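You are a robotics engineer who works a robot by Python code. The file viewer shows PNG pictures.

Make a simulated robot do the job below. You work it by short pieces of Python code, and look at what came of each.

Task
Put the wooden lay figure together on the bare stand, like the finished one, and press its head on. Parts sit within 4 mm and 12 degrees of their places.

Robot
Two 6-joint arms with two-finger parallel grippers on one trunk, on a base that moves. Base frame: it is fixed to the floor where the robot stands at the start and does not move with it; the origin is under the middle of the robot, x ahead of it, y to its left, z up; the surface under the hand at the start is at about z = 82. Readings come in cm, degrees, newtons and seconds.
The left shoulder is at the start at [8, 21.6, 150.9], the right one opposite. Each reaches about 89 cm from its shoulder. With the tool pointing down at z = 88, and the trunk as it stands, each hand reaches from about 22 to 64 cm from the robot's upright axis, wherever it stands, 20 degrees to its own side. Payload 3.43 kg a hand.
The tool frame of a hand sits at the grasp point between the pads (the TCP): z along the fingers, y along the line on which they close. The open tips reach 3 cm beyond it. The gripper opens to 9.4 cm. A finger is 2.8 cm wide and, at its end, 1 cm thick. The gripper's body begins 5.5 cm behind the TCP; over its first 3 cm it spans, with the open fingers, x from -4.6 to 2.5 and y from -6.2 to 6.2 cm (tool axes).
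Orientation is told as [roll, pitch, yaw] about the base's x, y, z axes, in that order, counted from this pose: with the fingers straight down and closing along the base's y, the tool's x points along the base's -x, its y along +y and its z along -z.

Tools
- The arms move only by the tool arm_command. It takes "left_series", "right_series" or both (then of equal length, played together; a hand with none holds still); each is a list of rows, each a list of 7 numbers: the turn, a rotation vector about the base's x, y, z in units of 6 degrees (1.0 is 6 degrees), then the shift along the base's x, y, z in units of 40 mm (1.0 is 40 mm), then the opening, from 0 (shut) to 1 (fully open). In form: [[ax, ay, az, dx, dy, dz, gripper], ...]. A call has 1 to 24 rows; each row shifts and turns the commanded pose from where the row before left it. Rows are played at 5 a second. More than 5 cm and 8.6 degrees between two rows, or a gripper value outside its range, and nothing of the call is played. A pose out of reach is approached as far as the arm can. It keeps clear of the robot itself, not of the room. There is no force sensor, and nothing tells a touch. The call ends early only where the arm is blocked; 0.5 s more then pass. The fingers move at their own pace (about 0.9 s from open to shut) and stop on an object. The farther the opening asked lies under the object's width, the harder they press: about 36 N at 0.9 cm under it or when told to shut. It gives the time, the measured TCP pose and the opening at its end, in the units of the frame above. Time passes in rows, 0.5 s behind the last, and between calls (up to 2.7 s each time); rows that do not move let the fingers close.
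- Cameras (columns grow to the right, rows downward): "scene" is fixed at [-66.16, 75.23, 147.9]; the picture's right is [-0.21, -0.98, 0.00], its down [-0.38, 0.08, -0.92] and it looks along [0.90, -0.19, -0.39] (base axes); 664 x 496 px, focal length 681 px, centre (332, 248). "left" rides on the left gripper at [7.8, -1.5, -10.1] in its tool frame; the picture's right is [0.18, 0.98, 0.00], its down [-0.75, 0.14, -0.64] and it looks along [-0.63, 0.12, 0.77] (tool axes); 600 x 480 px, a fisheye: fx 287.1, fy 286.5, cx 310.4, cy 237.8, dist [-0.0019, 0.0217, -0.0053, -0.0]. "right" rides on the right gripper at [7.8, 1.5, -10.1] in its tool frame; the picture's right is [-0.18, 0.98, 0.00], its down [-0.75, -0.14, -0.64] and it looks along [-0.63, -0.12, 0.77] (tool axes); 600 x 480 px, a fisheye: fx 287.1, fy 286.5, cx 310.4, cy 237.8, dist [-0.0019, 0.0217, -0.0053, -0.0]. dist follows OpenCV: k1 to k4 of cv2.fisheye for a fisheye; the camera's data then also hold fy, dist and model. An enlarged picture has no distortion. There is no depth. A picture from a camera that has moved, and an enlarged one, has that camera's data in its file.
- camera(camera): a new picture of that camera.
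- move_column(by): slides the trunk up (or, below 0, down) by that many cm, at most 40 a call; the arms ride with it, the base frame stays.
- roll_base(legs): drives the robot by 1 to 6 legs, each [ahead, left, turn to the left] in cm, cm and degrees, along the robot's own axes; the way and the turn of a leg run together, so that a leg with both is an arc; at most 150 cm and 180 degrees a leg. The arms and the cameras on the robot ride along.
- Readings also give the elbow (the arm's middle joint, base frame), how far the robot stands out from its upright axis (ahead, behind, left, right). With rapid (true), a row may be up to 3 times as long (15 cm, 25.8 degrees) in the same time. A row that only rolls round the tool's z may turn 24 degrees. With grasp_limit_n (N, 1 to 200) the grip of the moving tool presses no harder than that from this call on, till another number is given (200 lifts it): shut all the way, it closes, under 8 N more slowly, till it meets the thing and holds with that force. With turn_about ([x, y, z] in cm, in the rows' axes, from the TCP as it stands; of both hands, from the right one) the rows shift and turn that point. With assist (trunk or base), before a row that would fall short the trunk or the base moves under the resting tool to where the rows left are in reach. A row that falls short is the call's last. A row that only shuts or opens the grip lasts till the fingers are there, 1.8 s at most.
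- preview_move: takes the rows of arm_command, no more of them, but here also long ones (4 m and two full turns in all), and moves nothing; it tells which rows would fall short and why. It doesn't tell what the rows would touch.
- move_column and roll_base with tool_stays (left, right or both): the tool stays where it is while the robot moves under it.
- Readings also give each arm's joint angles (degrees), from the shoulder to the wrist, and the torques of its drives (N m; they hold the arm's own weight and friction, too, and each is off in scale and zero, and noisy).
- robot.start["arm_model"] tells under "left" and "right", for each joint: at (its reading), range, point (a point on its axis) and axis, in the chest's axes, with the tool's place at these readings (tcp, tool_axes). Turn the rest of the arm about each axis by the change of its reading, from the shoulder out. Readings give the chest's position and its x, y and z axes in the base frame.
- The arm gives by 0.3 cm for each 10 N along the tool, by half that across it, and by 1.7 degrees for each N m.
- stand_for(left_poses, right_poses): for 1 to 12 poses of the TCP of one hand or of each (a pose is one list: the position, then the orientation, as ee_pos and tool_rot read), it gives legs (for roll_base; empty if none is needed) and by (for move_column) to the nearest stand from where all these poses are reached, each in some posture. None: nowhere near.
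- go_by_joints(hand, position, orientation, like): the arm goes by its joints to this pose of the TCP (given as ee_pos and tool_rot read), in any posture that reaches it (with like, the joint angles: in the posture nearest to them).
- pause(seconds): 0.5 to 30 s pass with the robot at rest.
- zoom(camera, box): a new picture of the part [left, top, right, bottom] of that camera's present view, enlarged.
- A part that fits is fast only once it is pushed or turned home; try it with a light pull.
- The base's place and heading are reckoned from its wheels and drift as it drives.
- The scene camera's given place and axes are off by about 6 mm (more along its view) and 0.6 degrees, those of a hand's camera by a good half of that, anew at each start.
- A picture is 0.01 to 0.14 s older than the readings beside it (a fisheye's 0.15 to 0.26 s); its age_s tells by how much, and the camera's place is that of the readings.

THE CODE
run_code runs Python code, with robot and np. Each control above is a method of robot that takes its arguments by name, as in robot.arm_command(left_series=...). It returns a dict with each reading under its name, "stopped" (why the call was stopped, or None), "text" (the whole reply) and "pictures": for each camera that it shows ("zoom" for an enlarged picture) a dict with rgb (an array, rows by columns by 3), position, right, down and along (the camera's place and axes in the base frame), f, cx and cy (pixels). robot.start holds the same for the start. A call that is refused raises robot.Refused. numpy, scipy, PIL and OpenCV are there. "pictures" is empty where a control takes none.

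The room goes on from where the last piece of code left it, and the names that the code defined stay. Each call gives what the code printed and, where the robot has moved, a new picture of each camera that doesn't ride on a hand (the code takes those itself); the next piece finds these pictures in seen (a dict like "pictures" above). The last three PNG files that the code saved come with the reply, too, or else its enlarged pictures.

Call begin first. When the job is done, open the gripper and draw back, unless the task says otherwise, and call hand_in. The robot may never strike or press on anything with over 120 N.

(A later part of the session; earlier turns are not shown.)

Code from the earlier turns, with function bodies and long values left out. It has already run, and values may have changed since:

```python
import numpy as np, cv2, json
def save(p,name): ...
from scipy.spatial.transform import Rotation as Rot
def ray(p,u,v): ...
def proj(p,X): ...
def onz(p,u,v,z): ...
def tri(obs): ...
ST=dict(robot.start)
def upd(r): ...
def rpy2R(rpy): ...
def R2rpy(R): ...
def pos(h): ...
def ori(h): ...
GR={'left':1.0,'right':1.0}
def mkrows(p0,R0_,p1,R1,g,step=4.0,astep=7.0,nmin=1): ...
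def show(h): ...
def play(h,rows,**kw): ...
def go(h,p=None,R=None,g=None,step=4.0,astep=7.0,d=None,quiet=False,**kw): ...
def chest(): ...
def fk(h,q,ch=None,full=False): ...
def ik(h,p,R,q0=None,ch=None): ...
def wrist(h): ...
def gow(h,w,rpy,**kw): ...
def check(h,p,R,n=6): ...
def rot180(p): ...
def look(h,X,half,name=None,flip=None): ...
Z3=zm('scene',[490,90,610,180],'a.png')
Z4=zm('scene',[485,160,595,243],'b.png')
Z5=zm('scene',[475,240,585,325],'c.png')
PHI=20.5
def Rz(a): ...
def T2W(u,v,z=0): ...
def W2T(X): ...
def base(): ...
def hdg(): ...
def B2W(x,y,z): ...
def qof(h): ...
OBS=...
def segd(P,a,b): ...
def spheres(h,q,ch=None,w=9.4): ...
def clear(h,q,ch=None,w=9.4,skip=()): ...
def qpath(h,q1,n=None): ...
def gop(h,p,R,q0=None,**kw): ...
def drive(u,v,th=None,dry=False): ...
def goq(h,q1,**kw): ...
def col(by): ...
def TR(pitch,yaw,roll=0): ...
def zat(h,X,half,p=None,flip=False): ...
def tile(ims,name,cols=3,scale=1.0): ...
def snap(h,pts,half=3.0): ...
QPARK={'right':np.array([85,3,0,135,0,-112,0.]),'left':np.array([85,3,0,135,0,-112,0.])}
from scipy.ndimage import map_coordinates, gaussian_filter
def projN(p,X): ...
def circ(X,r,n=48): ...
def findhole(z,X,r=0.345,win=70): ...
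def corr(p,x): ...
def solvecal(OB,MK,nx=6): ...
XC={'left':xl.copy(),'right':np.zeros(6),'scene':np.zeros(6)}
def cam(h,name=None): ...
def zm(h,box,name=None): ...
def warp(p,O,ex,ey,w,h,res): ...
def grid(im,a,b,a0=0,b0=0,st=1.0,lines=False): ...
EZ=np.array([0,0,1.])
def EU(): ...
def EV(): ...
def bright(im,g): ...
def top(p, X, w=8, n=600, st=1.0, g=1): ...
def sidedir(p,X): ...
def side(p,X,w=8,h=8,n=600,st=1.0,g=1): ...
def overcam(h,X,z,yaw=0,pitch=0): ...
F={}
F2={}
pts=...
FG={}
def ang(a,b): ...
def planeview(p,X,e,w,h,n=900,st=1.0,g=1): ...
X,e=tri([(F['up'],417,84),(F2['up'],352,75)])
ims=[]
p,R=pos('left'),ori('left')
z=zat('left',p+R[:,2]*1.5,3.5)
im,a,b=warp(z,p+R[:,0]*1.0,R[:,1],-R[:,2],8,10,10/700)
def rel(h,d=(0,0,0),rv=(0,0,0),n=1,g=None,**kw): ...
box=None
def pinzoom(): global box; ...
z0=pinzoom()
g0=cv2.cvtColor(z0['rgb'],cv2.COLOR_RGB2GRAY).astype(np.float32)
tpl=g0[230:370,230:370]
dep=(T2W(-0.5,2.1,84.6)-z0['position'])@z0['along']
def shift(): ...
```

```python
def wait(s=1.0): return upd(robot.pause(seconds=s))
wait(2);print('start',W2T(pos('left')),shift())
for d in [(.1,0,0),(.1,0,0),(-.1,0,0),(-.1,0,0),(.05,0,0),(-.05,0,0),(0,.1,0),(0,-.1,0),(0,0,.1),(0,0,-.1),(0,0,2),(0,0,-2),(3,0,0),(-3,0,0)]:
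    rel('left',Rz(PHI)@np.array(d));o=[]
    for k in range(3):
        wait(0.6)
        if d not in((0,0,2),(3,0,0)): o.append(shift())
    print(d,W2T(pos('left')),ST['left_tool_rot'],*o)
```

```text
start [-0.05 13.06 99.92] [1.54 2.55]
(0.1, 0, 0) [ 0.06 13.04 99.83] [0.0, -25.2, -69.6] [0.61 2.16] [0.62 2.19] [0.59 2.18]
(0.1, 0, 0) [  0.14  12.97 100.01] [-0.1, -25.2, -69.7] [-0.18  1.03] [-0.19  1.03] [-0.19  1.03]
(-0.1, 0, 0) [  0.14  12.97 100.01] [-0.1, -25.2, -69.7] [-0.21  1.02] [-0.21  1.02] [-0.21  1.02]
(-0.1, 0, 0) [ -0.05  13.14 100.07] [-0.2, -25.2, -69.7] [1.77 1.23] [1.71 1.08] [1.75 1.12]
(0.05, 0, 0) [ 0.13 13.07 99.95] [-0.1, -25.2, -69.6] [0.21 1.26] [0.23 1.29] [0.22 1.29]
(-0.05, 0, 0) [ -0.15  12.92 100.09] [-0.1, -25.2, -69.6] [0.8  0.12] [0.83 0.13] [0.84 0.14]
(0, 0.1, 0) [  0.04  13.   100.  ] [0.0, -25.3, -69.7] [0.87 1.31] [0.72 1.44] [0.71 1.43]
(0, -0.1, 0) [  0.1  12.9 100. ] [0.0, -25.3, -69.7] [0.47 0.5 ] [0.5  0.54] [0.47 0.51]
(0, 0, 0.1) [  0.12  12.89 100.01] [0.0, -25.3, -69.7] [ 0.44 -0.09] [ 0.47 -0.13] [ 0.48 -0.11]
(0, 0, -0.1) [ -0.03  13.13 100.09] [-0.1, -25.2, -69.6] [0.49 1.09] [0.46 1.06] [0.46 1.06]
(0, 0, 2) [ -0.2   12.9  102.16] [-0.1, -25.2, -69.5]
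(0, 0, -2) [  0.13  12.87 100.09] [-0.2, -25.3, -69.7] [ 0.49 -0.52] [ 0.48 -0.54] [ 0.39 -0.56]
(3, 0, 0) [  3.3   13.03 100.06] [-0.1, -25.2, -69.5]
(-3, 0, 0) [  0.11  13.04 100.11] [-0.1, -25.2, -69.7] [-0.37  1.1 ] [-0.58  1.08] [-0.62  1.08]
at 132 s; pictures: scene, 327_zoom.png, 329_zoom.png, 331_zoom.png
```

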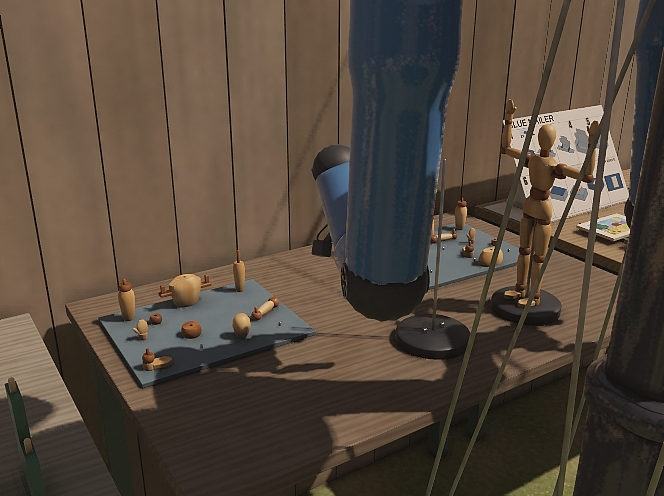

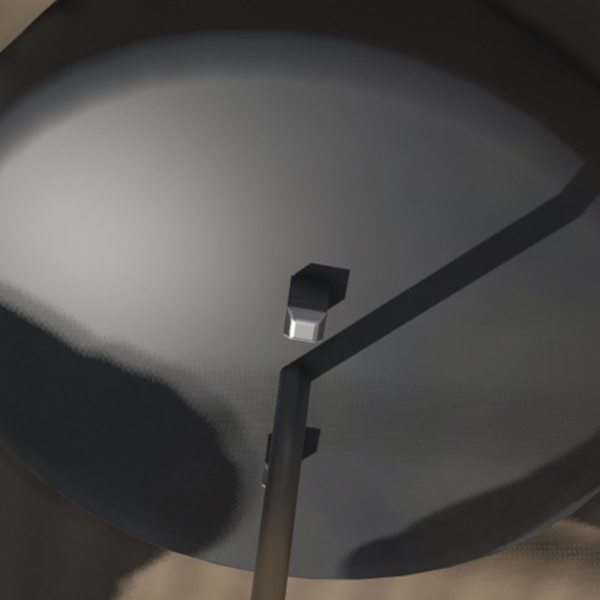

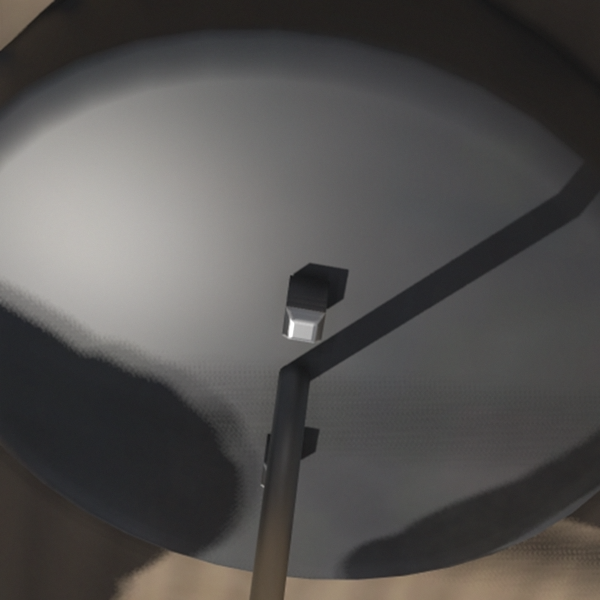

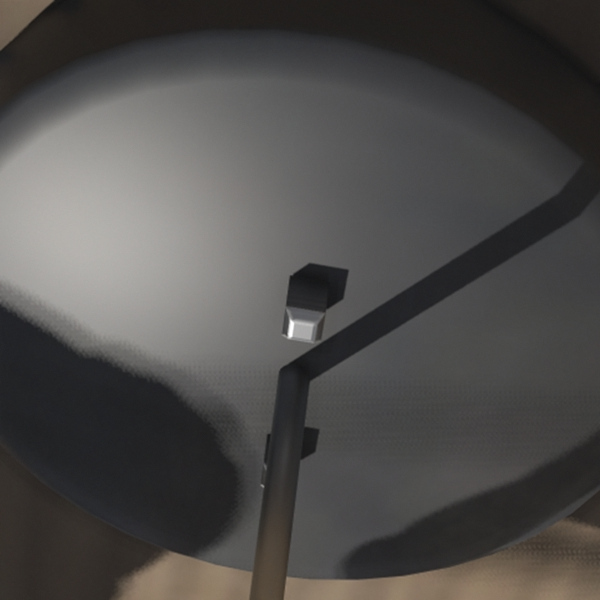

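```python
for n in (1,5):
  for k in range(6):
    rel('left',(0,0,1.5));rel('left',(0,0,-1.5),n=n);wait(0.6)
    print(n,W2T(pos('left')),ST['left_tool_rot'],shift(),ST['left_joint angles'],chest()[0])
save(z0,'a.png')
```

```text
1 [ 0.14 13.05 99.89] [0.0, -25.1, -69.7] [-0.19  1.87] [-22.9, 1.0, 0.0, 102.6, 23.2, -93.1, -63.9] [ -2.31  32.16 150.81]
1 [ -0.06  12.8  100.  ] [-0.1, -25.2, -69.7] [1.06 0.98] [-23.2, 0.9, 0.0, 102.7, 23.2, -93.0, -63.7] [ -2.31  32.16 150.81]
1 [  0.09  12.99 100.05] [-0.2, -25.2, -69.7] [0.48 0.59] [-23.2, 1.0, 0.0, 102.6, 23.2, -93.1, -63.7] [ -2.5   32.15 150.61]
1 [-0.   12.93 99.86] [-0.1, -25.2, -69.8] [0.65 0.55] [-23.1, 0.9, 0.0, 102.8, 23.2, -93.3, -63.7] [ -2.5   32.15 150.61]
1 [ 0.19 12.81 99.81] [-0.1, -25.1, -69.6] [-1.02  0.12] [-23.1, 1.2, 0.0, 102.3, 23.2, -93.1, -63.7] [ -2.5   32.15 150.61]
1 [-0.05 12.96 99.89] [-0.1, -25.3, -69.7] [1.22 1.72] [-23.0, 0.8, 0.0, 102.8, 23.2, -93.1, -63.8] [ -2.5   32.15 150.61]
5 [-0.02 12.86 99.97] [-0.1, -25.2, -69.7] [1.25 1.02] [-23.1, 0.9, 0.0, 102.8, 23.2, -93.1, -63.7] [ -2.5   32.15 150.61]
5 [ 0.06 12.93 99.88] [-0.1, -25.2, -69.8] [0.14 0.56] [-23.1, 1.0, 0.0, 102.6, 23.2, -93.1, -63.7] [ -2.5   32.15 150.61]
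5 [-0.06 12.82 99.95] [-0.1, -25.2, -69.8] [0.69 0.15] [-23.2, 1.0, 0.0, 102.7, 23.2, -93.2, -63.6] [ -2.51  32.15 150.61]
5 [ 0.08 12.89 99.83] [-0.2, -25.3, -69.8] [-0.07  1.02] [-23.0, 1.0, 0.0, 102.6, 23.2, -93.1, -63.8] [ -2.51  32.15 150.61]
5 [ 0.12 12.85 99.88] [-0.1, -25.2, -69.6] [-0.14  0.8 ] [-23.1, 1.0, 0.0, 102.6, 23.2, -93.1, -63.8] [ -2.5   32.15 150.61]
5 [-0.04 12.88 99.96] [-0.2, -25.2, -69.5] [0.52 0.89] [-23.0, 0.9, 0.0, 102.8, 23.2, -93.2, -63.8] [ -2.5   32.15 150.61]
at 158 s; pictures: scene, a.png
```

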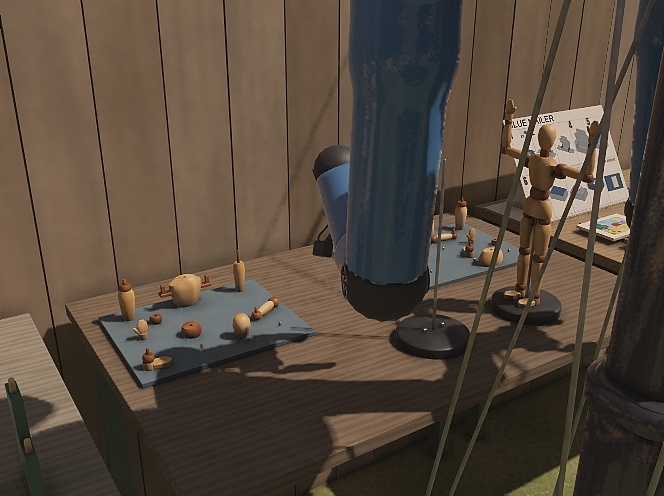

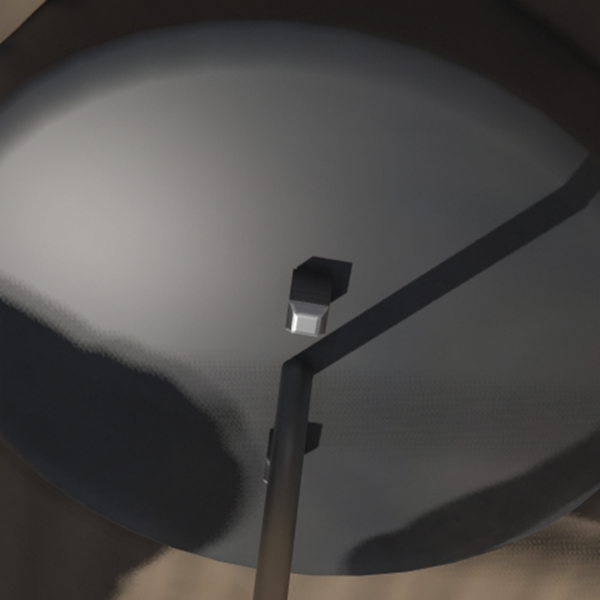

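```python
OBS.update({'rod':((-0.5,0,84),(-0.5,0,117.3),0.4),'disc':((-0.5,0,77.5),(-0.5,0,77.6),7.0),'fig':((-1.4,-24,84),(-1.4,-24,118),3.6),'figarms':((-12.3,-23,113),(9.3,-24.8,113),1.8),
 'figh1':((-12.3,-23,113),(-12.3,-23,122),1.8),'figh2':((9.3,-24.8,113),(9.3,-24.8,122),1.8)})
CMD={h:[pos(h),ori(h)] for h in ('left','right')}
def resync(h): CMD[h]=[pos(h),ori(h)]
def play(h,rows,blend=0.25,**kw):
    for i in range(0,len(rows),24):
        rs=rows[i:i+24]
        r=upd(robot.arm_command(**{h+'_series':rs},**kw))
        for w in rs:
            CMD[h][0]=CMD[h][0]+4*np.array(w[3:6]);CMD[h][1]=Rot.from_rotvec(np.radians(6*np.array(w[:3]))).as_matrix()@CMD[h][1]
        short=[l for l in r['text'].split('\n') if 'out of reach' in l]
        if r['stopped'] or short:
            print('STOPPED',r['stopped'],short); wait(0.5); resync(h); raise RuntimeError('move fell short')
    wait(0.5)
    if blend:
        e=pos(h)-CMD[h][0];rv=Rot.from_matrix(ori(h)@CMD[h][1].T).as_rotvec()
        if np.linalg.norm(e)>0.6 or np.linalg.norm(rv)>np.radians(2): print('lag',e,np.degrees(rv))
        CMD[h][0]=CMD[h][0]+blend*e;CMD[h][1]=Rot.from_rotvec(blend*rv).as_matrix()@CMD[h][1]
    return r
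def go(h,p=None,R=None,g=None,step=3.0,astep=6.0,d=None,quiet=True,**kw):
    if g is not None: GR[h]=g
    p0,R0_=CMD[h]
    if d is not None: p=p0+np.array(d,float)
    if p is None: p=p0
    if R is None: R=R0_
    r=play(h,mkrows(p0,R0_,np.array(p,float),np.array(R,float),GR[h],step,astep),**kw)
    if not quiet: show(h)
    return r
def show(h):
    y=ST[h+'_tool_rot'];print(h,'T',W2T(pos(h)),'rpy',[y[0],y[1],round(y[2]-PHI,1)],'w',ST[h+'_gripper_width'],'j',ST[h+'_joint angles'])
def other(h): return 'left' if h=='right' else 'right'
def armclear(h,q,w=9.4,qo=None):
    A=spheres(h,q,w=w);B=spheres(other(h),qof(other(h)) if qo is None else qo,w=ST[other(h)+'_gripper_width'])
    D=np.linalg.norm(np.array([a[0] for a in A])[:,None]-np.array([b[0] for b in B])[None],axis=2)-np.array([a[1] for a in A])[:,None]-np.array([b[1] for b in B])[None]
    i,j=np.unravel_index(D.argmin(),D.shape);return (round(float(D.min()),1),'arm:'+A[i][2]+'/'+B[j][2])
def goq(h,q1,minclear=1.5,w=None,skip=(),speed=1.0,dry=False,end=None):
    w=ST[h+'_gripper_width'] if w is None else w
    Q=qpath(h,q1); c=min(min(clear(h,q,w=w,skip=skip),armclear(h,q,w)) for q in Q[::2])
    if dry: return c
    if c[0]<minclear: raise RuntimeError('too close %s'%(c,))
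    for n in range(1,120):
        Ps=[fk(h,q) for q in qpath(h,q1,n)]
        if all(np.linalg.norm(b[0]-a[0])<4.2*speed and Rot.from_matrix(b[1]@a[1].T).magnitude()<np.radians(7.5*speed) for a,b in zip(Ps,Ps[1:])): break
    Ps[0]=tuple(CMD[h]); rows=[]
    if end is not None: Ps[-1]=end
    for a,b in zip(Ps,Ps[1:]): rows+=mkrows(a[0],a[1],b[0],b[1],GR[h],4.9,8.5)
    r=play(h,rows)
    if np.abs(qof(h)-np.array(q1)).max()>5: raise RuntimeError('did not arrive %s %s'%(qof(h),q1))
    return r
def gop(h,p,R,q0=None,**kw):
    q,e=ik(h,np.array(p,float),R,q0)
    if e>0.05: raise RuntimeError('unreachable %s %.2f'%(q,e))
    return goq(h,q,end=(np.array(p,float),R),**kw)
_drive=drive;_col=col
def drive(*a,**k):
    _drive(*a,**k)
    if not k.get('dry'): wait(0.7);resync('left');resync('right')
def col(by):
    _col(by);wait(0.5);resync('left');resync('right')
gop('left',T2W(-3,25,108),TR(30,-30))
goq('left',[30,0,0,125,0,-100,0]);goq('left',QPARK['left']);show('left')
drive(-48,-17,dry=True)
```

```text
left T [-29.88  74.33 117.46] rpy [-0.2, -26.2, 85.2] w 9.39 j [85.2, 3.0, 0.0, 134.8, 0.3, -111.7, 0.0]
drive [[-7.1, -31.2, 0.0]] (11.6, 'figh1/elbow')
at 167 s; pictures: scene
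```

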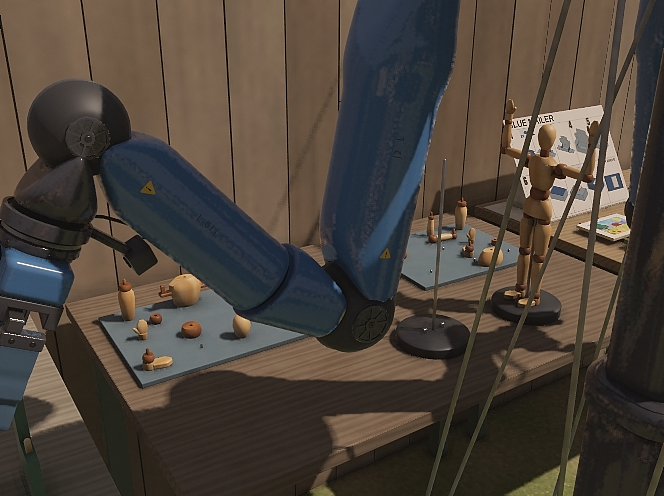

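```python
drive(-41,-19)
goq('right',[20,20,0,112,0,-105,0]);show('right')
col(-12)
q,e=ik('right',T2W(22,-38,100),TR(12,0),[0,30,0,80,0,-95,0]);print(q,e,goq('right',q,dry=True))
gop('right',T2W(22,-38,100),TR(12,0),q);show('right')
R5=cam('right','a.png')
save(zat('right',T2W(29,-30,84),18,R5,flip=True),'b.png')
```

```text
drive [[-0.1, -33.2, 0.0]] (11.6, 'figh1/elbow')
base at [-41.1  -20.28 150.69] 20.76929896791683
right T [ 15.46 -59.49 118.08] rpy [0.0, -26.8, -19.5] w 9.43 j [20.0, 20.2, 0.0, 111.6, 0.1, -104.9, -0.1]
chest z 139.01
[  -4.57   29.05    0.     87.53   -1.03 -104.62    4.47] 5.5975916547378065e-12 (6.0, 'fig/elbow')
right T [ 22.3  -37.77 100.32] rpy [0.1, -12.1, -0.3] w 9.43 j [-4.7, 29.6, 0.0, 86.9, -1.0, -104.5, 4.9]
at 180 s; pictures: scene, a.png, b.png
```

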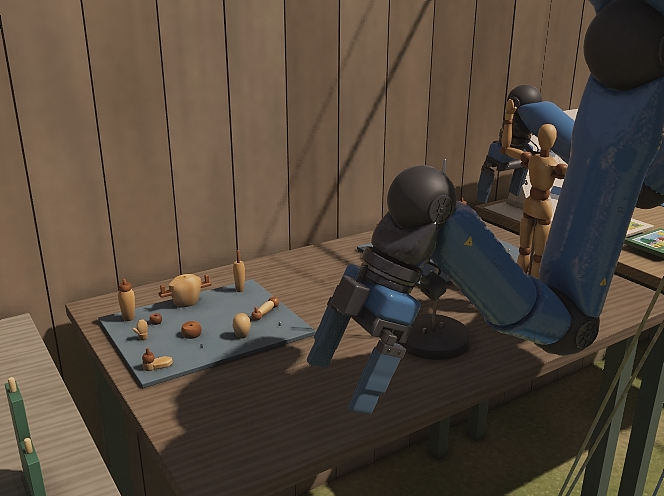

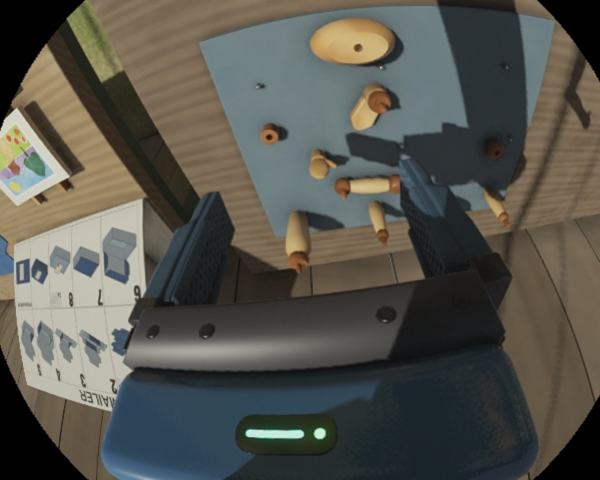

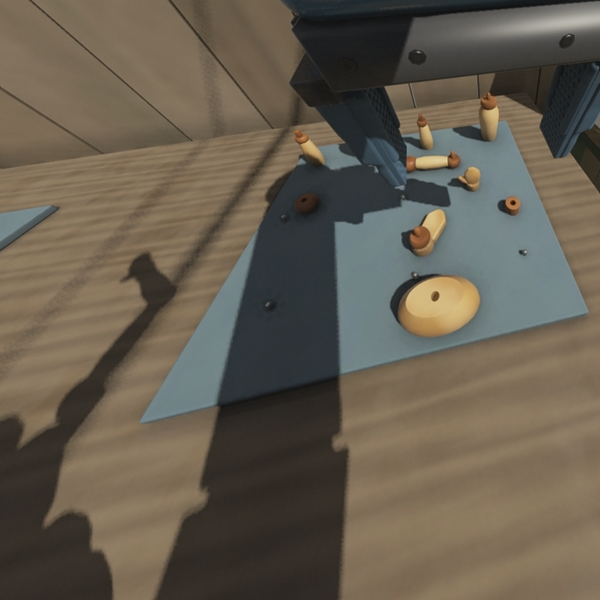

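```python
MK2={'pelvis':onz(R5,358,47,86.45),'neck':onz(R5,269,135,84.4),'knee2':onz(R5,497,152,84.55)}
for n,X in MK2.items(): print(n,W2T(X))
P2={n:onz(R5,u,v,z) for n,(u,v,z) in dict(foot2=(380,103,86),hand2=(319,167,85),ua2e=(342,187,84.5),ua2s=(396,184,84),thigh2=(298,260,90),fa2=(382,235,88),fa1=(505,219,88)).items()}
for n,X in P2.items(): print(n,W2T(X))
poses2=[(22,-38,100,12,0),(28,-36,97,0,0),(27,-34,97,0,45),(26,-33,97,0,95),(28,-37,97,0,-45),(27,-37,98,0,-95),(16,-38,97,25,0),(12,-38,97,35,10),(18,-39,96,28,45),(22,-38,98,15,-35),(25,-36,104,10,0),(19,-41,94,10,15),(22,-35,94,5,-10)]
plan=[]
for u,v,z,pt,yw in poses2:
    q,e=ik('right',T2W(u,v,z),TR(pt,yw),[-5,30,0,80,0,-95,-yw]);print(q,round(e,2),clear('right',q));plan.append((q,e))
```

```text
pelvis [ 18.74 -32.97  86.45]
neck [ 26.3  -41.94  84.4 ]
knee2 [ 32.09 -17.06  84.55]
foot2 [ 24.07 -31.53  86.  ]
hand2 [ 30.83 -37.9   85.  ]
ua2e [ 34.56 -35.88  84.5 ]
ua2s [ 35.78 -29.5   84.  ]
thigh2 [ 39.58 -42.13  90.  ]
fa2 [ 39.87 -32.04  88.  ]
fa1 [ 40.55 -14.91  88.  ]
[  -4.55   29.06    0.     87.54   -1.03 -104.64    4.46] 0.0 (6.0, 'fig/elbow')
[ -5.61  47.76   0.    49.05   0.01 -96.82   5.88] 0.0 (5.4, 'fig/elbow')
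[ -7.59  45.85   0.    52.69   0.01 -98.55 -37.14] 0.0 (4.3, 'fig/elbow')
[  -8.67   43.87    0.     56.42    0.01 -100.3   -86.06] 0.0 (3.6, 'fig/elbow')
[ -4.68  47.52   0.    49.52   0.01 -97.04  49.95] 0.0 (5.8, 'fig/upper')
[  -4.76   45.19    0.     55.74    0.01 -100.93  100.03] 0.0 (5.9, 'fig/elbow')
[ -5.79  11.19   0.   106.32  -2.55 -92.64   5.38] 0.0 (6.3, 'fig/fore')
[ -3.56  -0.38   0.   117.21   3.58 -82.01  -5.56] 0.0 (6.9, 'fig/body')
[  4.83  16.08   0.    96.69  20.98 -93.49 -44.68] 0.0 (10.1, 'table/finger')
[  -7.96   28.32    0.     84.53  -10.42 -101.62   40.11] 0.0 (4.2, 'fig/elbow')
[  -6.31   37.51    0.     80.52   -1.19 -108.09    6.11] 0.0 (5.0, 'fig/elbow')
[ -0.15  22.66   0.    86.96   2.55 -99.93 -13.93] 0.0 (8.1, 'table/finger')
[ -7.85  31.47   0.    73.03  -1.57 -99.75  17.78] 0.0 (4.1, 'fig/elbow')
at 180 s; pictures: none, as the robot has not moved
```

```python
CAL2=[]
for i in [0,1,2,3,10,4,5,9,6,7,8,11,12]:
    q,e=plan[i]
    goq('right',q,minclear=2.5)
    CAL2.append(snap('right',MK2))
    if i==1:
        V3={n:zat('right',P2[n],hf) for n,hf in (('foot2',4.5),('hand2',3),('ua2e',8))}; V3['pelvis']=zat('right',MK2['pelvis']-EZ*2,5)
    if i==6:
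        V4={n:zat('right',P2[n]-EZ*dz,hf) for n,hf,dz in (('thigh2',6,2.5),('fa2',4.5,2),('fa1',4.5,2),('hand2',3,0),('foot2',4,1))}
OB2=[]
for i,c in enumerate(CAL2):
    for n,z in c['z'].items():
        uv,s,r=findhole(z,MK2[n],0.322 if n=='knee2' else 0.335,win=90);print(i,n,uv,round(s,2),round(r,3))
        if s>0.65: OB2.append((i,n,z,uv))
xr,MK2s,r=solvecal(OB2,MK2);print({n:W2T(X) for n,X in MK2s.items()})
print([(o[0],o[1],np.round(rr*10,1).tolist()) for o,rr in zip(OB2,r)])
tile([z for c in CAL2 for z in c['z'].values()],'a.png',cols=9,scale=0.25)
```

```text
0 pelvis [279.55 344.4 ] 0.91 0.342
0 neck [324.75 337.7 ] 0.99 0.343
0 knee2 [273.44 322.3 ] 0.93 0.324
1 neck [341.92 355.26] 0.99 0.345
1 knee2 [287.   328.54] 0.91 0.327
2 pelvis [274.92 352.86] 0.91 0.343
2 neck [330.09 358.72] 0.99 0.344
2 knee2 [294.7  305.29] 0.93 0.324
3 pelvis [267.11 346.85] 0.95 0.341
3 knee2 [309.66 308.94] 0.93 0.322
4 neck [334.21 351.77] 0.99 0.344
4 knee2 [289.41 330.04] 0.88 0.325
5 neck [328.84 336.18] 1.0 0.343
6 pelvis [339.24 327.18] 1.0 0.343
6 neck [322.27 303.72] 1.0 0.349
7 neck [323.74 319.32] 0.99 0.345
7 knee2 [285.89 457.71] 0.98 0.323
8 pelvis [285.7  330.45] 0.49 0.324
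8 neck [320.02 327.86] 0.99 0.342
8 knee2 [289.26 319.64] 0.98 0.326
9 pelvis [290.09 329.35] 0.77 0.343
9 neck [316.82 332.25] 0.98 0.341
9 knee2 [292.84 318.2 ] 0.98 0.323
10 pelvis [289.99 325.59] 0.42 0.318
10 neck [332.68 344.4 ] 0.97 0.34
10 knee2 [302.68 310.41] 0.98 0.322
11 pelvis [276.45 339.99] 0.47 0.333
11 neck [321.1  335.52] 0.98 0.34
11 knee2 [296.03 306.87] 0.69 0.325
12 pelvis [294.75 336.79] 0.92 0.342
12 neck [324.28 321.88] 0.99 0.342
12 knee2 [259.93 322.01] 0.93 0.323
x [-0.003, -0.059, 0.141, 0.258, 0.028, -0.2] sd [0.077, 0.078, 0.124, 0.168, 0.195, 0.161] rms cm 0.06131839430293372
{'pelvis': array([ 18.76, -32.92,  86.32]), 'neck': array([ 26.52, -41.84,  84.34]), 'knee2': array([ 32.  , -16.98,  84.45])}
[(0, 'pelvis', [0.3, 0.3]), (0, 'neck', [0.4, 0.4]), (0, 'knee2', [1.4, 0.3]), (1, 'neck', [-0.5, -0.6]), (1, 'knee2', [-1.7, -0.2]), (2, 'pelvis', [-0.5, 0.2]), (2, 'neck', [-0.1, 0.6]), (2, 'knee2', [0.4, -0.0]), (3, 'pelvis', [0.4, -0.7]), (3, 'knee2', [-0.1, -0.3]), (4, 'neck', [-0.2, -0.7]), (4, 'knee2', [-0.7, -0.3]), (5, 'neck', [0.8, -0.9]), (6, 'pelvis', [-0.7, 0.1]), (6, 'neck', [-0.8, 0.3]), (7, 'neck', [-0.1, 0.9]), (7, 'knee2', [-0.6, 0.4]), (8, 'neck', [-0.0, 0.1]), (8, 'knee2', [-0.1, 0.4]), (9, 'pelvis', [-0.1, -0.3]), (9, 'neck', [0.5, -0.7]), (9, 'knee2', [0.7, -0.2]), (10, 'neck', [-0.4, 0.2]), (10, 'knee2', [-0.0, -0.0]), (11, 'neck', [-0.9, -0.4]), (11, 'knee2', [-0.5, -0.2]), (12, 'pelvis', [0.7, 0.2]), (12, 'neck', [0.5, 0.9]), (12, 'knee2', [2.1, 0.2])]
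at 208 s; pictures: scene, a.png
```

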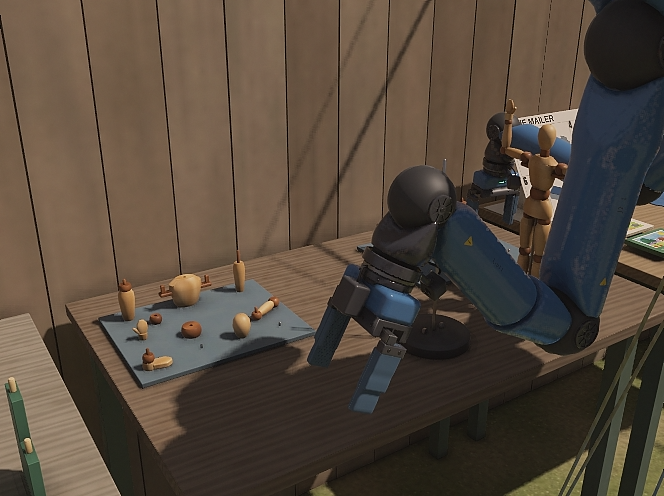

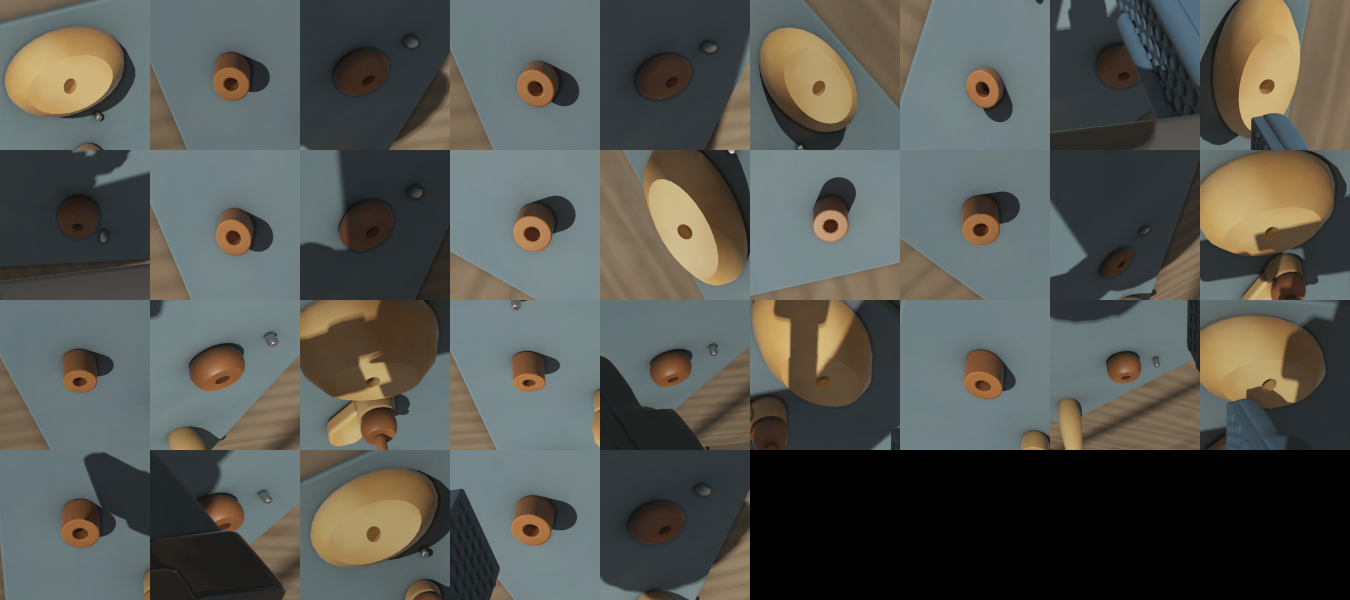

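```python
XC['right']=xr.copy()
V3={n:corr(z,xr) for n,z in V3.items()};V4={n:corr(z,xr) for n,z in V4.items()}
tile([top(V3['foot2'],T2W(25.3,-32.2,83.9),8),top(V3['hand2'],T2W(30.8,-37.9,85.5),6),top(V3['ua2e'],T2W(35,-32.7,83.8),10),
 top(corr(CAL2[0]['z']['pelvis'],xr),T2W(18.7,-32.9,83.5),9),side(V4['fa2'],T2W(39.9,-32,86),8,8),side(V4['fa1'],T2W(40.5,-14.9,86),8,8)],'a.png')
```

```text
at 208 s; pictures: a.png
```

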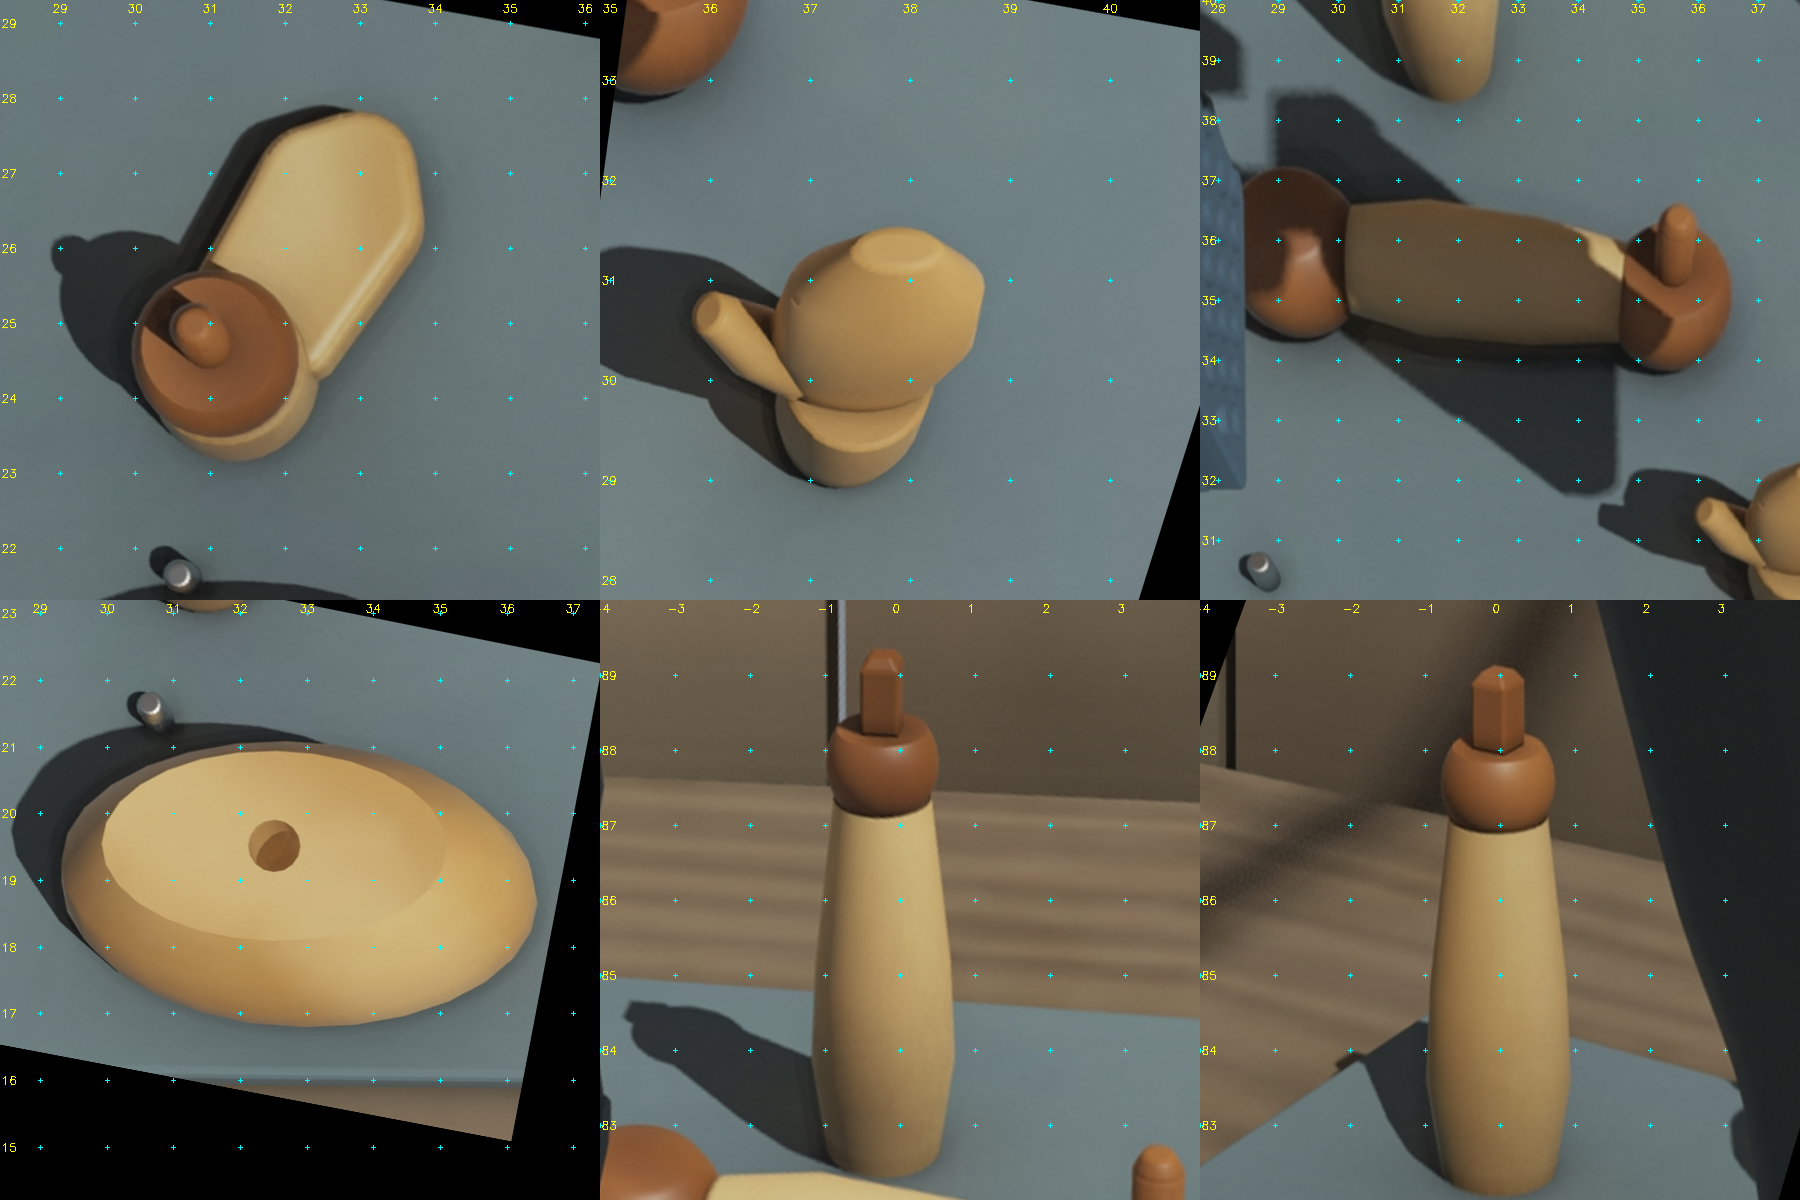

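```python
MAT=82.8
def axis2d(p,X,segs,win=0.5,drw=0.08,tilt=False,res=0.01):
    # X: base point of axis; segs (z0,z1,r0,r1) above X; returns lateral offset along e
    X=np.array(X,float);e,d=sidedir(p,X)
    zs=np.concatenate([np.linspace(s[0],s[1],max(6,int((s[1]-s[0])/0.04))) for s in segs])
    rs=np.concatenate([np.linspace(s[2],s[3],max(6,int((s[1]-s[0])/0.04))) for s in segs])
    hw=rs.max()+win+drw+0.4;a=np.arange(-hw,hw,res)
    P=X+a[None,:,None]*e+zs[:,None,None]*EZ
    uv=projN(p,P.reshape(-1,3)).reshape(len(zs),len(a),2).astype(np.float32)
    im=np.log(cv2.remap(np.ascontiguousarray(p['rgb']).astype(np.float32),uv[...,0],uv[...,1],cv2.INTER_LINEAR,borderMode=cv2.BORDER_REPLICATE)+12)
    g=gaussian_filter(im,(1.0,1.5,0),order=(0,1,0));gm=g.mean(2,keepdims=True)
    G=np.sqrt((gm[...,0]**2)+6*((g-gm)**2).sum(2));G=np.sqrt(G+0.002)
    dcs=np.arange(-win,win+1e-6,res);drs=np.arange(-drw,drw+1e-6,res);zm_=zs.mean();best=(-1,)
    I=np.arange(len(zs))
    for t in (np.radians(np.arange(-4,4.01,0.25)) if tilt else [0.]):
        offs=np.arange(-win-drw,win+drw+1e-6,res);o=t*(zs-zm_)
        Ls=np.array([map_coordinates(G,[I,(o-rs+x+hw)/res],order=1).mean() for x in offs]);Rs=np.array([map_coordinates(G,[I,(o+rs+x+hw)/res],order=1).mean() for x in offs])
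        Ls-=np.median(Ls)*0.8;Rs-=np.median(Rs)*0.8
        for dr in drs:
            l=np.interp(dcs-dr,offs,Ls);r_=np.interp(dcs+dr,offs,Rs);s=np.sqrt(np.maximum(l,1e-4)*np.maximum(r_,1e-4))*(1-0.15*(dr/max(drw,1e-6))**2);k=s.argmax()
            if s[k]>best[0]: best=(s[k],dcs[k],dr,t)
    s,dc,dr,t=best
    return dict(s=float(s),dc=float(dc),dr=float(dr),t=float(t),zm=zm_,e=e,d=d,X=X,segs=segs,p=p,c=lambda z:dc+t*(z-zm_))
def overlay(fits,zc=None,w=5,h=5,n=450,g=1.3,st=1.0):
    f=fits[0];X=f['X'].copy();zc=X[2]+f['zm'] if zc is None else zc;O=np.array([X[0],X[1],zc])
    im,a,b=warp(f['p'],O,f['e'],EZ,w,h,h/n);im=grid(bright(im,g),a,b,0,zc,st);res=h/n
    for k,f in enumerate(fits):
        off=(f['X']-X)@f['e']
        for s in f['segs']:
            for sg in (-1,1):
                for z,r in zip(np.linspace(s[0],s[1],4),np.linspace(s[2],s[3],4)):
                    cv2.circle(im,(int(round((off+f['c'](z)+sg*(r+f['dr'])-a[0])/res)),int(round((b[0]-(f['X'][2]+z-zc))/res))),1,[(0,255,0),(255,0,255),(255,0,0)][k%3],-1)
    return im
def solve2(fits,z=None,prior=0.02):
    # least squares xy of the axis from lateral offsets
    X=fits[0]['X'];A=[f['e'][:2] for f in fits];b=[(f['X']-X)@f['e']+(f['dc'] if z is None else f['c'](z)) for f in fits]
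    A=np.vstack(A+[[prior,0],[0,prior]]);b=np.r_[b,0,0];x=np.linalg.lstsq(A,b,rcond=None)[0]
    return X+np.r_[x,0]
PROF={'footpeg':[(2.85,3.65,0.29,0.29)],'heel':[(0.3,1.1,1.05,1.05)]}
Xf=T2W(24.2,-31.4,MAT);fits=[]
for yw in (-50,40):
    R=TR(15,yw);gop('right',Xf+EZ*9-R[:,2]*3,R)
    z=zat('right',Xf+EZ*2.5,3.0);fits.append(axis2d(z,Xf,PROF['footpeg']));print({k:fits[-1][k] for k in('s','dc','dr')})
Xf=solve2(fits);print(W2T(Xf))
tile([overlay([f],MAT+2.2,6,6,600) for f in fits],'a.png')
```

```text
Traceback (most recent call last):
  File "code43", line 43, in <module>
    R=TR(15,yw);gop('right',Xf+EZ*9-R[:,2]*3,R)
                ~~~^^^^^^^^^^^^^^^^^^^^^^^^^^^^
  File "code38", line 54, in gop
    return goq(h,q,end=(np.array(p,float),R),**kw)
  File "code38", line 41, in goq
    if c[0]<minclear: raise RuntimeError('too close %s'%(c,))
                      ^^^^^^^^^^^^^^^^^^^^^^^^^^^^^^^^^^^^^^^
RuntimeError: too close (-1.8, 'figarms/fore')
at 208 s; pictures: none, as the robot has not moved
```

```python
fits=[]
for yw,pt in ((-10,10),(70,20)):
    R=TR(pt,yw);gop('right',Xf+EZ*9-R[:,2]*3+EV()*-1.5,R,minclear=2)
    z=zat('right',Xf+EZ*2.5,3.0);fits.append(axis2d(z,Xf,PROF['footpeg']));print({k:fits[-1][k] for k in('s','dc','dr')})
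Xf=solve2(fits);print(W2T(Xf))
tile([overlay([f],MAT+2.2,6,6,600) for f in fits],'a.png')
for yw in (-65,0,65):
    q,e=ik('right',Xf+EZ*(3.0+3.0),TR(0,yw));print(q,e,clear('right',q,w=2,skip=('table',)))
```

```text
{'s': 0.1800906225825011, 'dc': -0.18999999999999972, 'dr': 0.009999999999999953}
{'s': 0.11085680149898582, 'dc': 0.11000000000000054, 'dr': -4.163336342344337e-17}
[ 24.39 -31.24  82.8 ]
[-10.52  41.67   0.    45.85  -0.   -87.53  75.79] 3.112794898236888e-14 (2.4, 'fig/elbow')
[-10.52  41.67   0.    45.86  -0.   -87.53  10.79] 3.8812199328966366e-14 (2.4, 'fig/elbow')
[-10.52  41.67   0.    45.87  -0.   -87.54 -54.21] 2.090789322089688e-11 (2.4, 'fig/elbow')
at 212 s; pictures: scene, a.png
```

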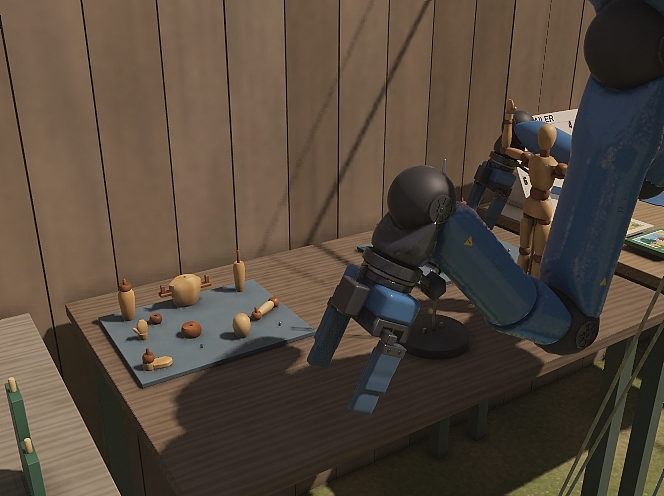

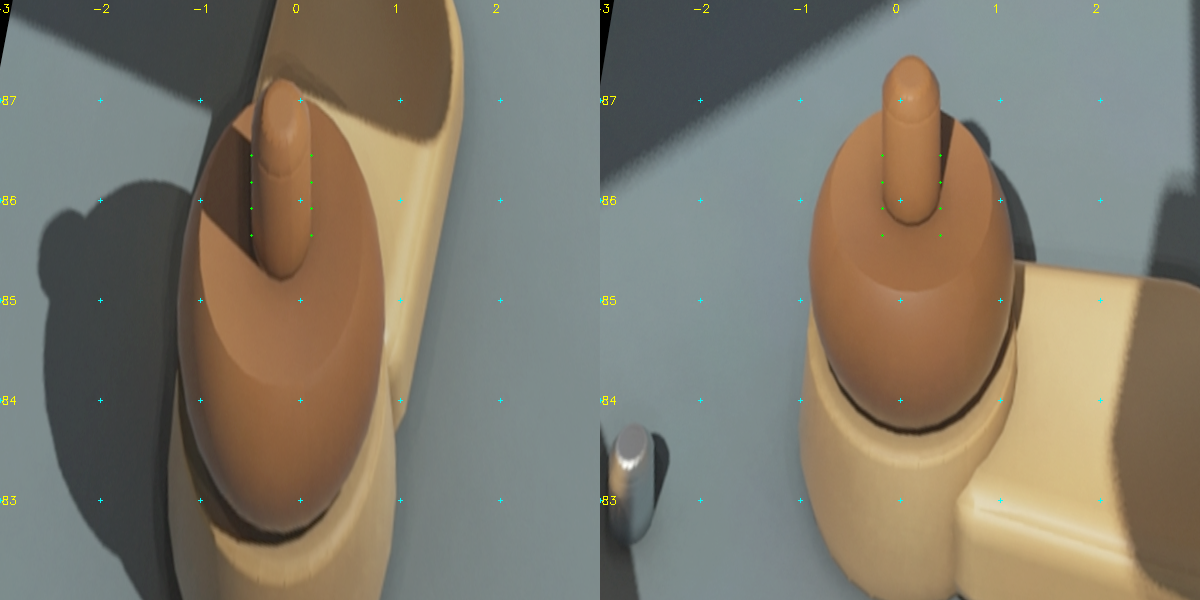

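```python
def setgrip(h,wcm,force=None):
    GR[h]=float(np.clip(wcm/9.4,0,1));kw={} if force is None else dict(grasp_limit_n=float(force))
    r=upd(robot.arm_command(**{h+'_series':[[0,0,0,0,0,0,GR[h]]]},**kw));wait(0.6)
    if wcm==0: wait(1.0)
    return ST[h+'_gripper_width']
gop('right',Xf+EZ*10+EV()*-1,TR(0,0),minclear=2)
drive(-41,-24.5)
PROF['footpeg']=[(3.05,3.85,0.29,0.29)]
setgrip('right',4.0)
fits=[]
for yw in (25,-65):
    gop('right',Xf+EZ*9.5,TR(0,yw),minclear=2)
    z=zat('right',Xf+EZ*2.5,3.0);fits.append(axis2d(z,Xf,PROF['footpeg'],win=0.8));print({k:fits[-1][k] for k in('s','dc','dr')})
Xf=solve2(fits);print(W2T(Xf))
tile([overlay([f],MAT+2.2,6,6,500) for f in fits],'a.png')
```

```text
drive [[0.1, -3.9, 0.0]] (2.9, 'fig/elbow')
base at [-40.87 -24.94 138.94] 20.731062212488034
{'s': 0.18705984513117183, 'dc': -0.5699999999999998, 'dr': -0.04000000000000002}
{'s': 0.2379769892594246, 'dc': 0.06000000000000072, 'dr': -4.163336342344337e-17}
[ 24.19 -30.7   82.8 ]
at 224 s; pictures: scene, a.png
```

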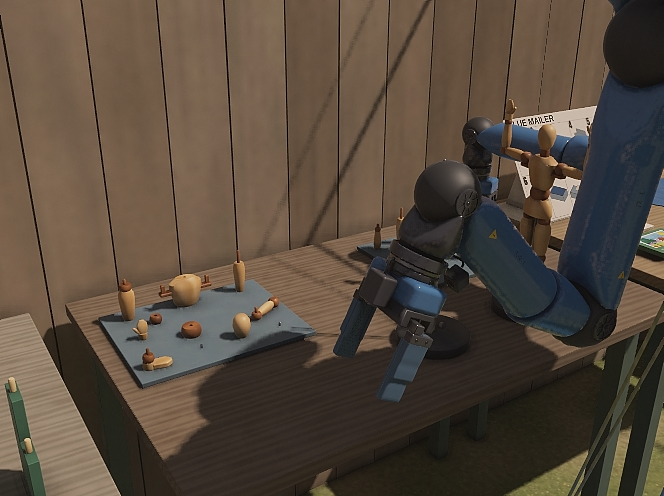

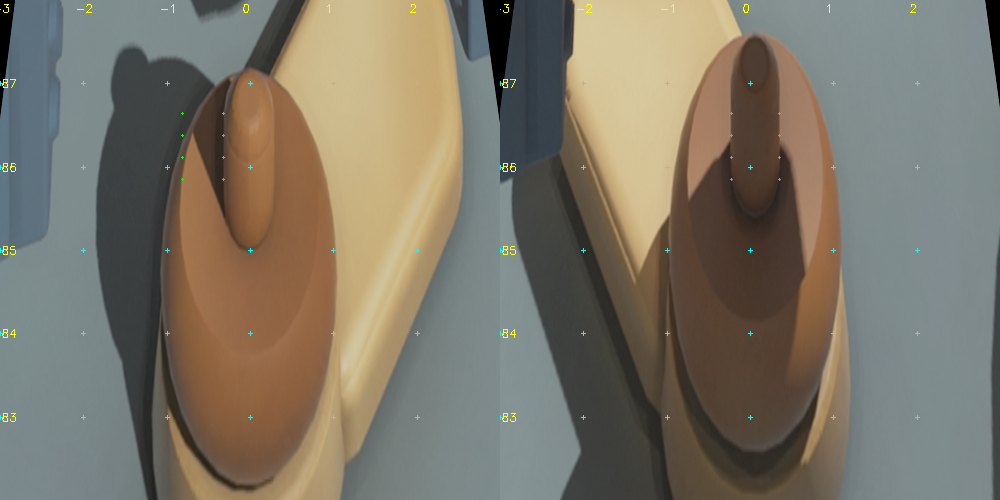

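```python
PROF['foot']=[(1.8,2.4,1.04,1.04),(3.05,3.85,0.29,0.29)]
fits=[axis2d(f['p'],f['X'],PROF['foot'],win=0.8,drw=0.03) for f in fits];print([(f['dc'],f['s']) for f in fits])
Xf=solve2(fits);print(W2T(Xf))
assert abs(fits[0]['dc'])<0.15
setgrip('right',2.6)
go('right',Xf+EZ*(3.1+3.0),step=1.5)
za=zat('right',Xf+EZ*2.8,3.0,flip=True)
print(setgrip('right',0,force=10))
zb=zat('right',Xf+EZ*2.8,3.0,flip=True)
go('right',d=[0,0,1.2],step=0.6)
zc=zat('right',Xf+EZ*3.5,4.0,flip=True)
tile([za,zb,zc],'a.png',scale=0.8);show('right')
```

```text
[(-0.01999999999999935, 0.19654832761623392), (0.06000000000000072, 0.2378938184492752)]
[ 24.32 -31.23  82.8 ]
0.48
right T [ 24.25 -31.09  90.24] rpy [-0.1, -0.1, -64.9] w 0.47 j [-14.3, 42.9, 0.0, 46.1, -0.1, -89.1, 79.4]
at 232 s; pictures: scene, a.png
```

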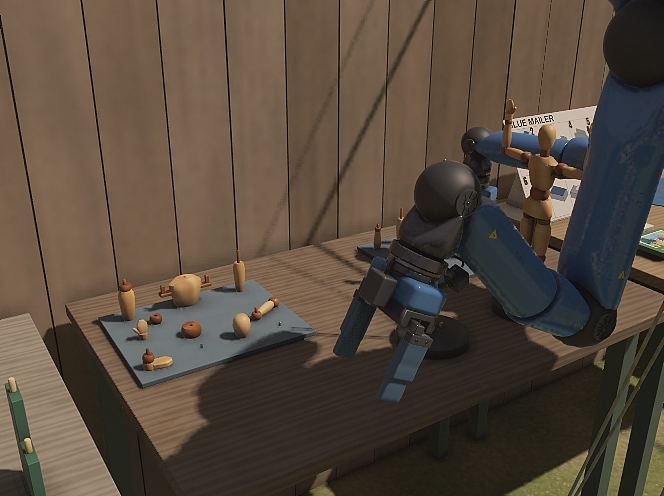

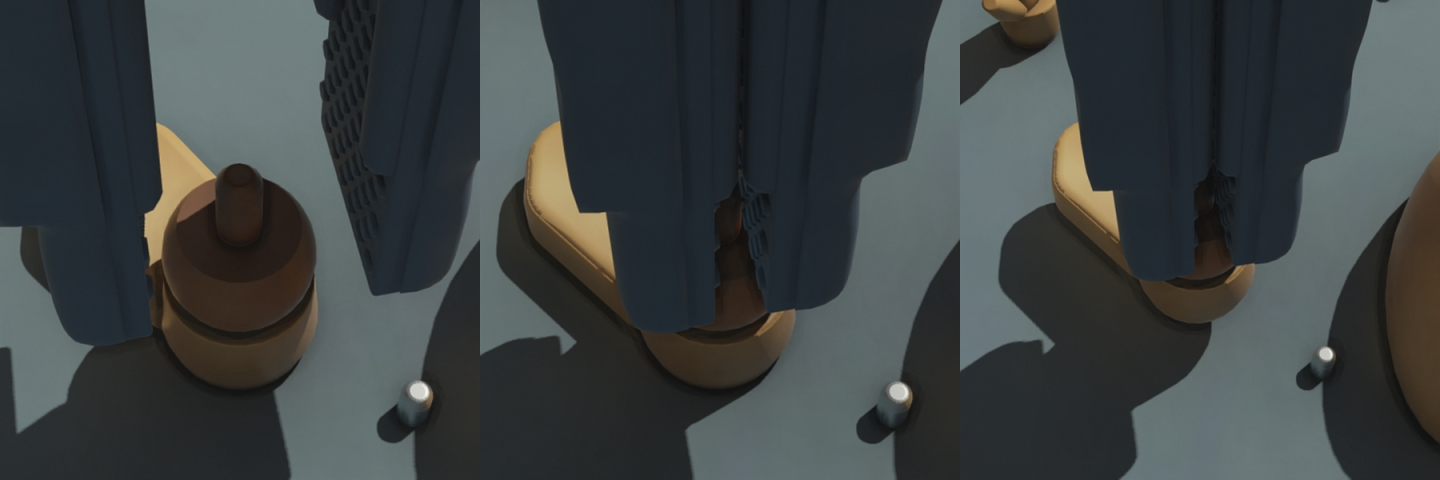

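```python
go('right',R=TR(0,60),astep=6)
go('right',d=[0,0,-1.2],step=0.4)
setgrip('right',3.0)
go('right',d=[0,0,4])
setgrip('right',6.0)
z1=zat('right',Xf+EZ*2.5,3.0);f1=axis2d(z1,Xf,PROF['foot'],drw=0.03)
p,R=overcam('right',Xf+EV()*1.3-EU()*2,93.5);gop('right',p,R,minclear=2)
zt=zat('right',Xf+EV()*1.3+EZ*1,4.0)
tile([overlay([f1],MAT+2.2,6,6,600),top(zt,Xf+EV()*1.3+EZ*1.1,7,st=0.5)],'a.png');print(f1['dc'],zt['position'],W2T(zt['position']))
```

```text
Traceback (most recent call last):
  File "code47", line 8, in <module>
    p,R=overcam('right',Xf+EV()*1.3-EU()*2,93.5);gop('right',p,R,minclear=2)
                                                 ~~~^^^^^^^^^^^^^^^^^^^^^^^^
  File "code38", line 53, in gop
    if e>0.05: raise RuntimeError('unreachable %s %.2f'%(q,e))
               ^^^^^^^^^^^^^^^^^^^^^^^^^^^^^^^^^^^^^^^^^^^^^^^
RuntimeError: unreachable [-12.69  62.82   0.    12.46   0.01 -74.17  12.97] 0.57
at 244 s; pictures: scene, 541_zoom.png
```

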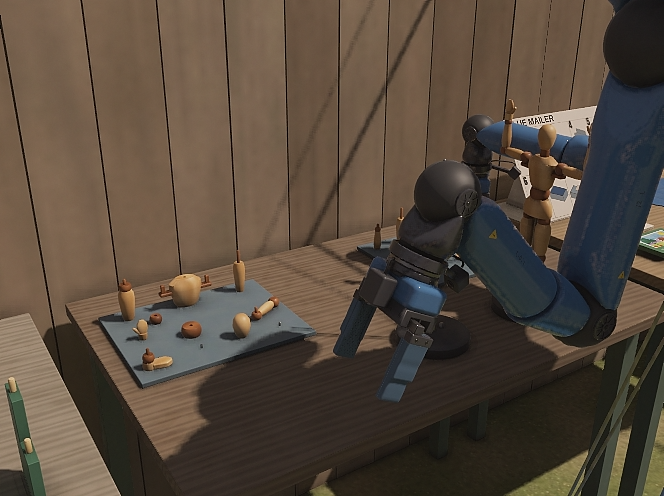

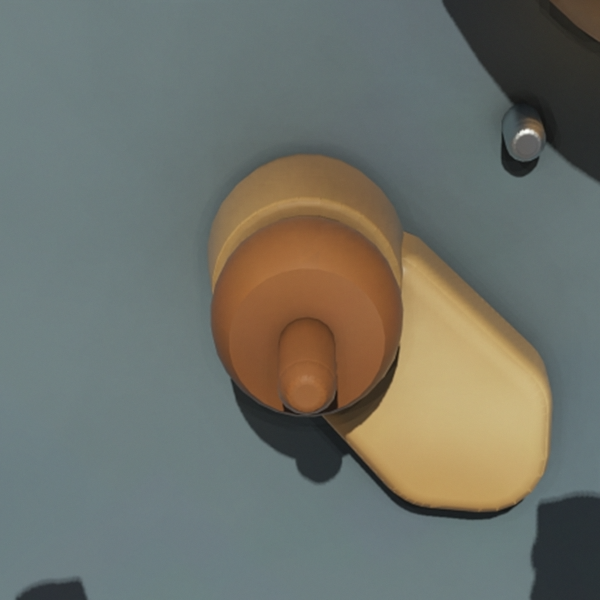

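```python
p,R=overcam('right',Xf+EV()*1.0-EU()*4,93.5);gop('right',p,R,minclear=2)
zt=zat('right',Xf+EV()*1.3+EZ*1,4.0);f2=axis2d(zt,Xf,PROF['foot'],drw=0.03)
Xf=solve2([f1,f2]);print(W2T(Xf),f1['dc'],f2['dc'],W2T(zt['position']))
tile([top(zt,Xf+EV()*1.3+EZ*0.9,6,n=900,st=0.5)],'a.png')
```

```text
[ 24.3  -31.13  82.8 ] -0.08999999999999964 -0.09999999999999964 [ 20.42 -30.42 103.45]
at 246 s; pictures: scene, a.png
```

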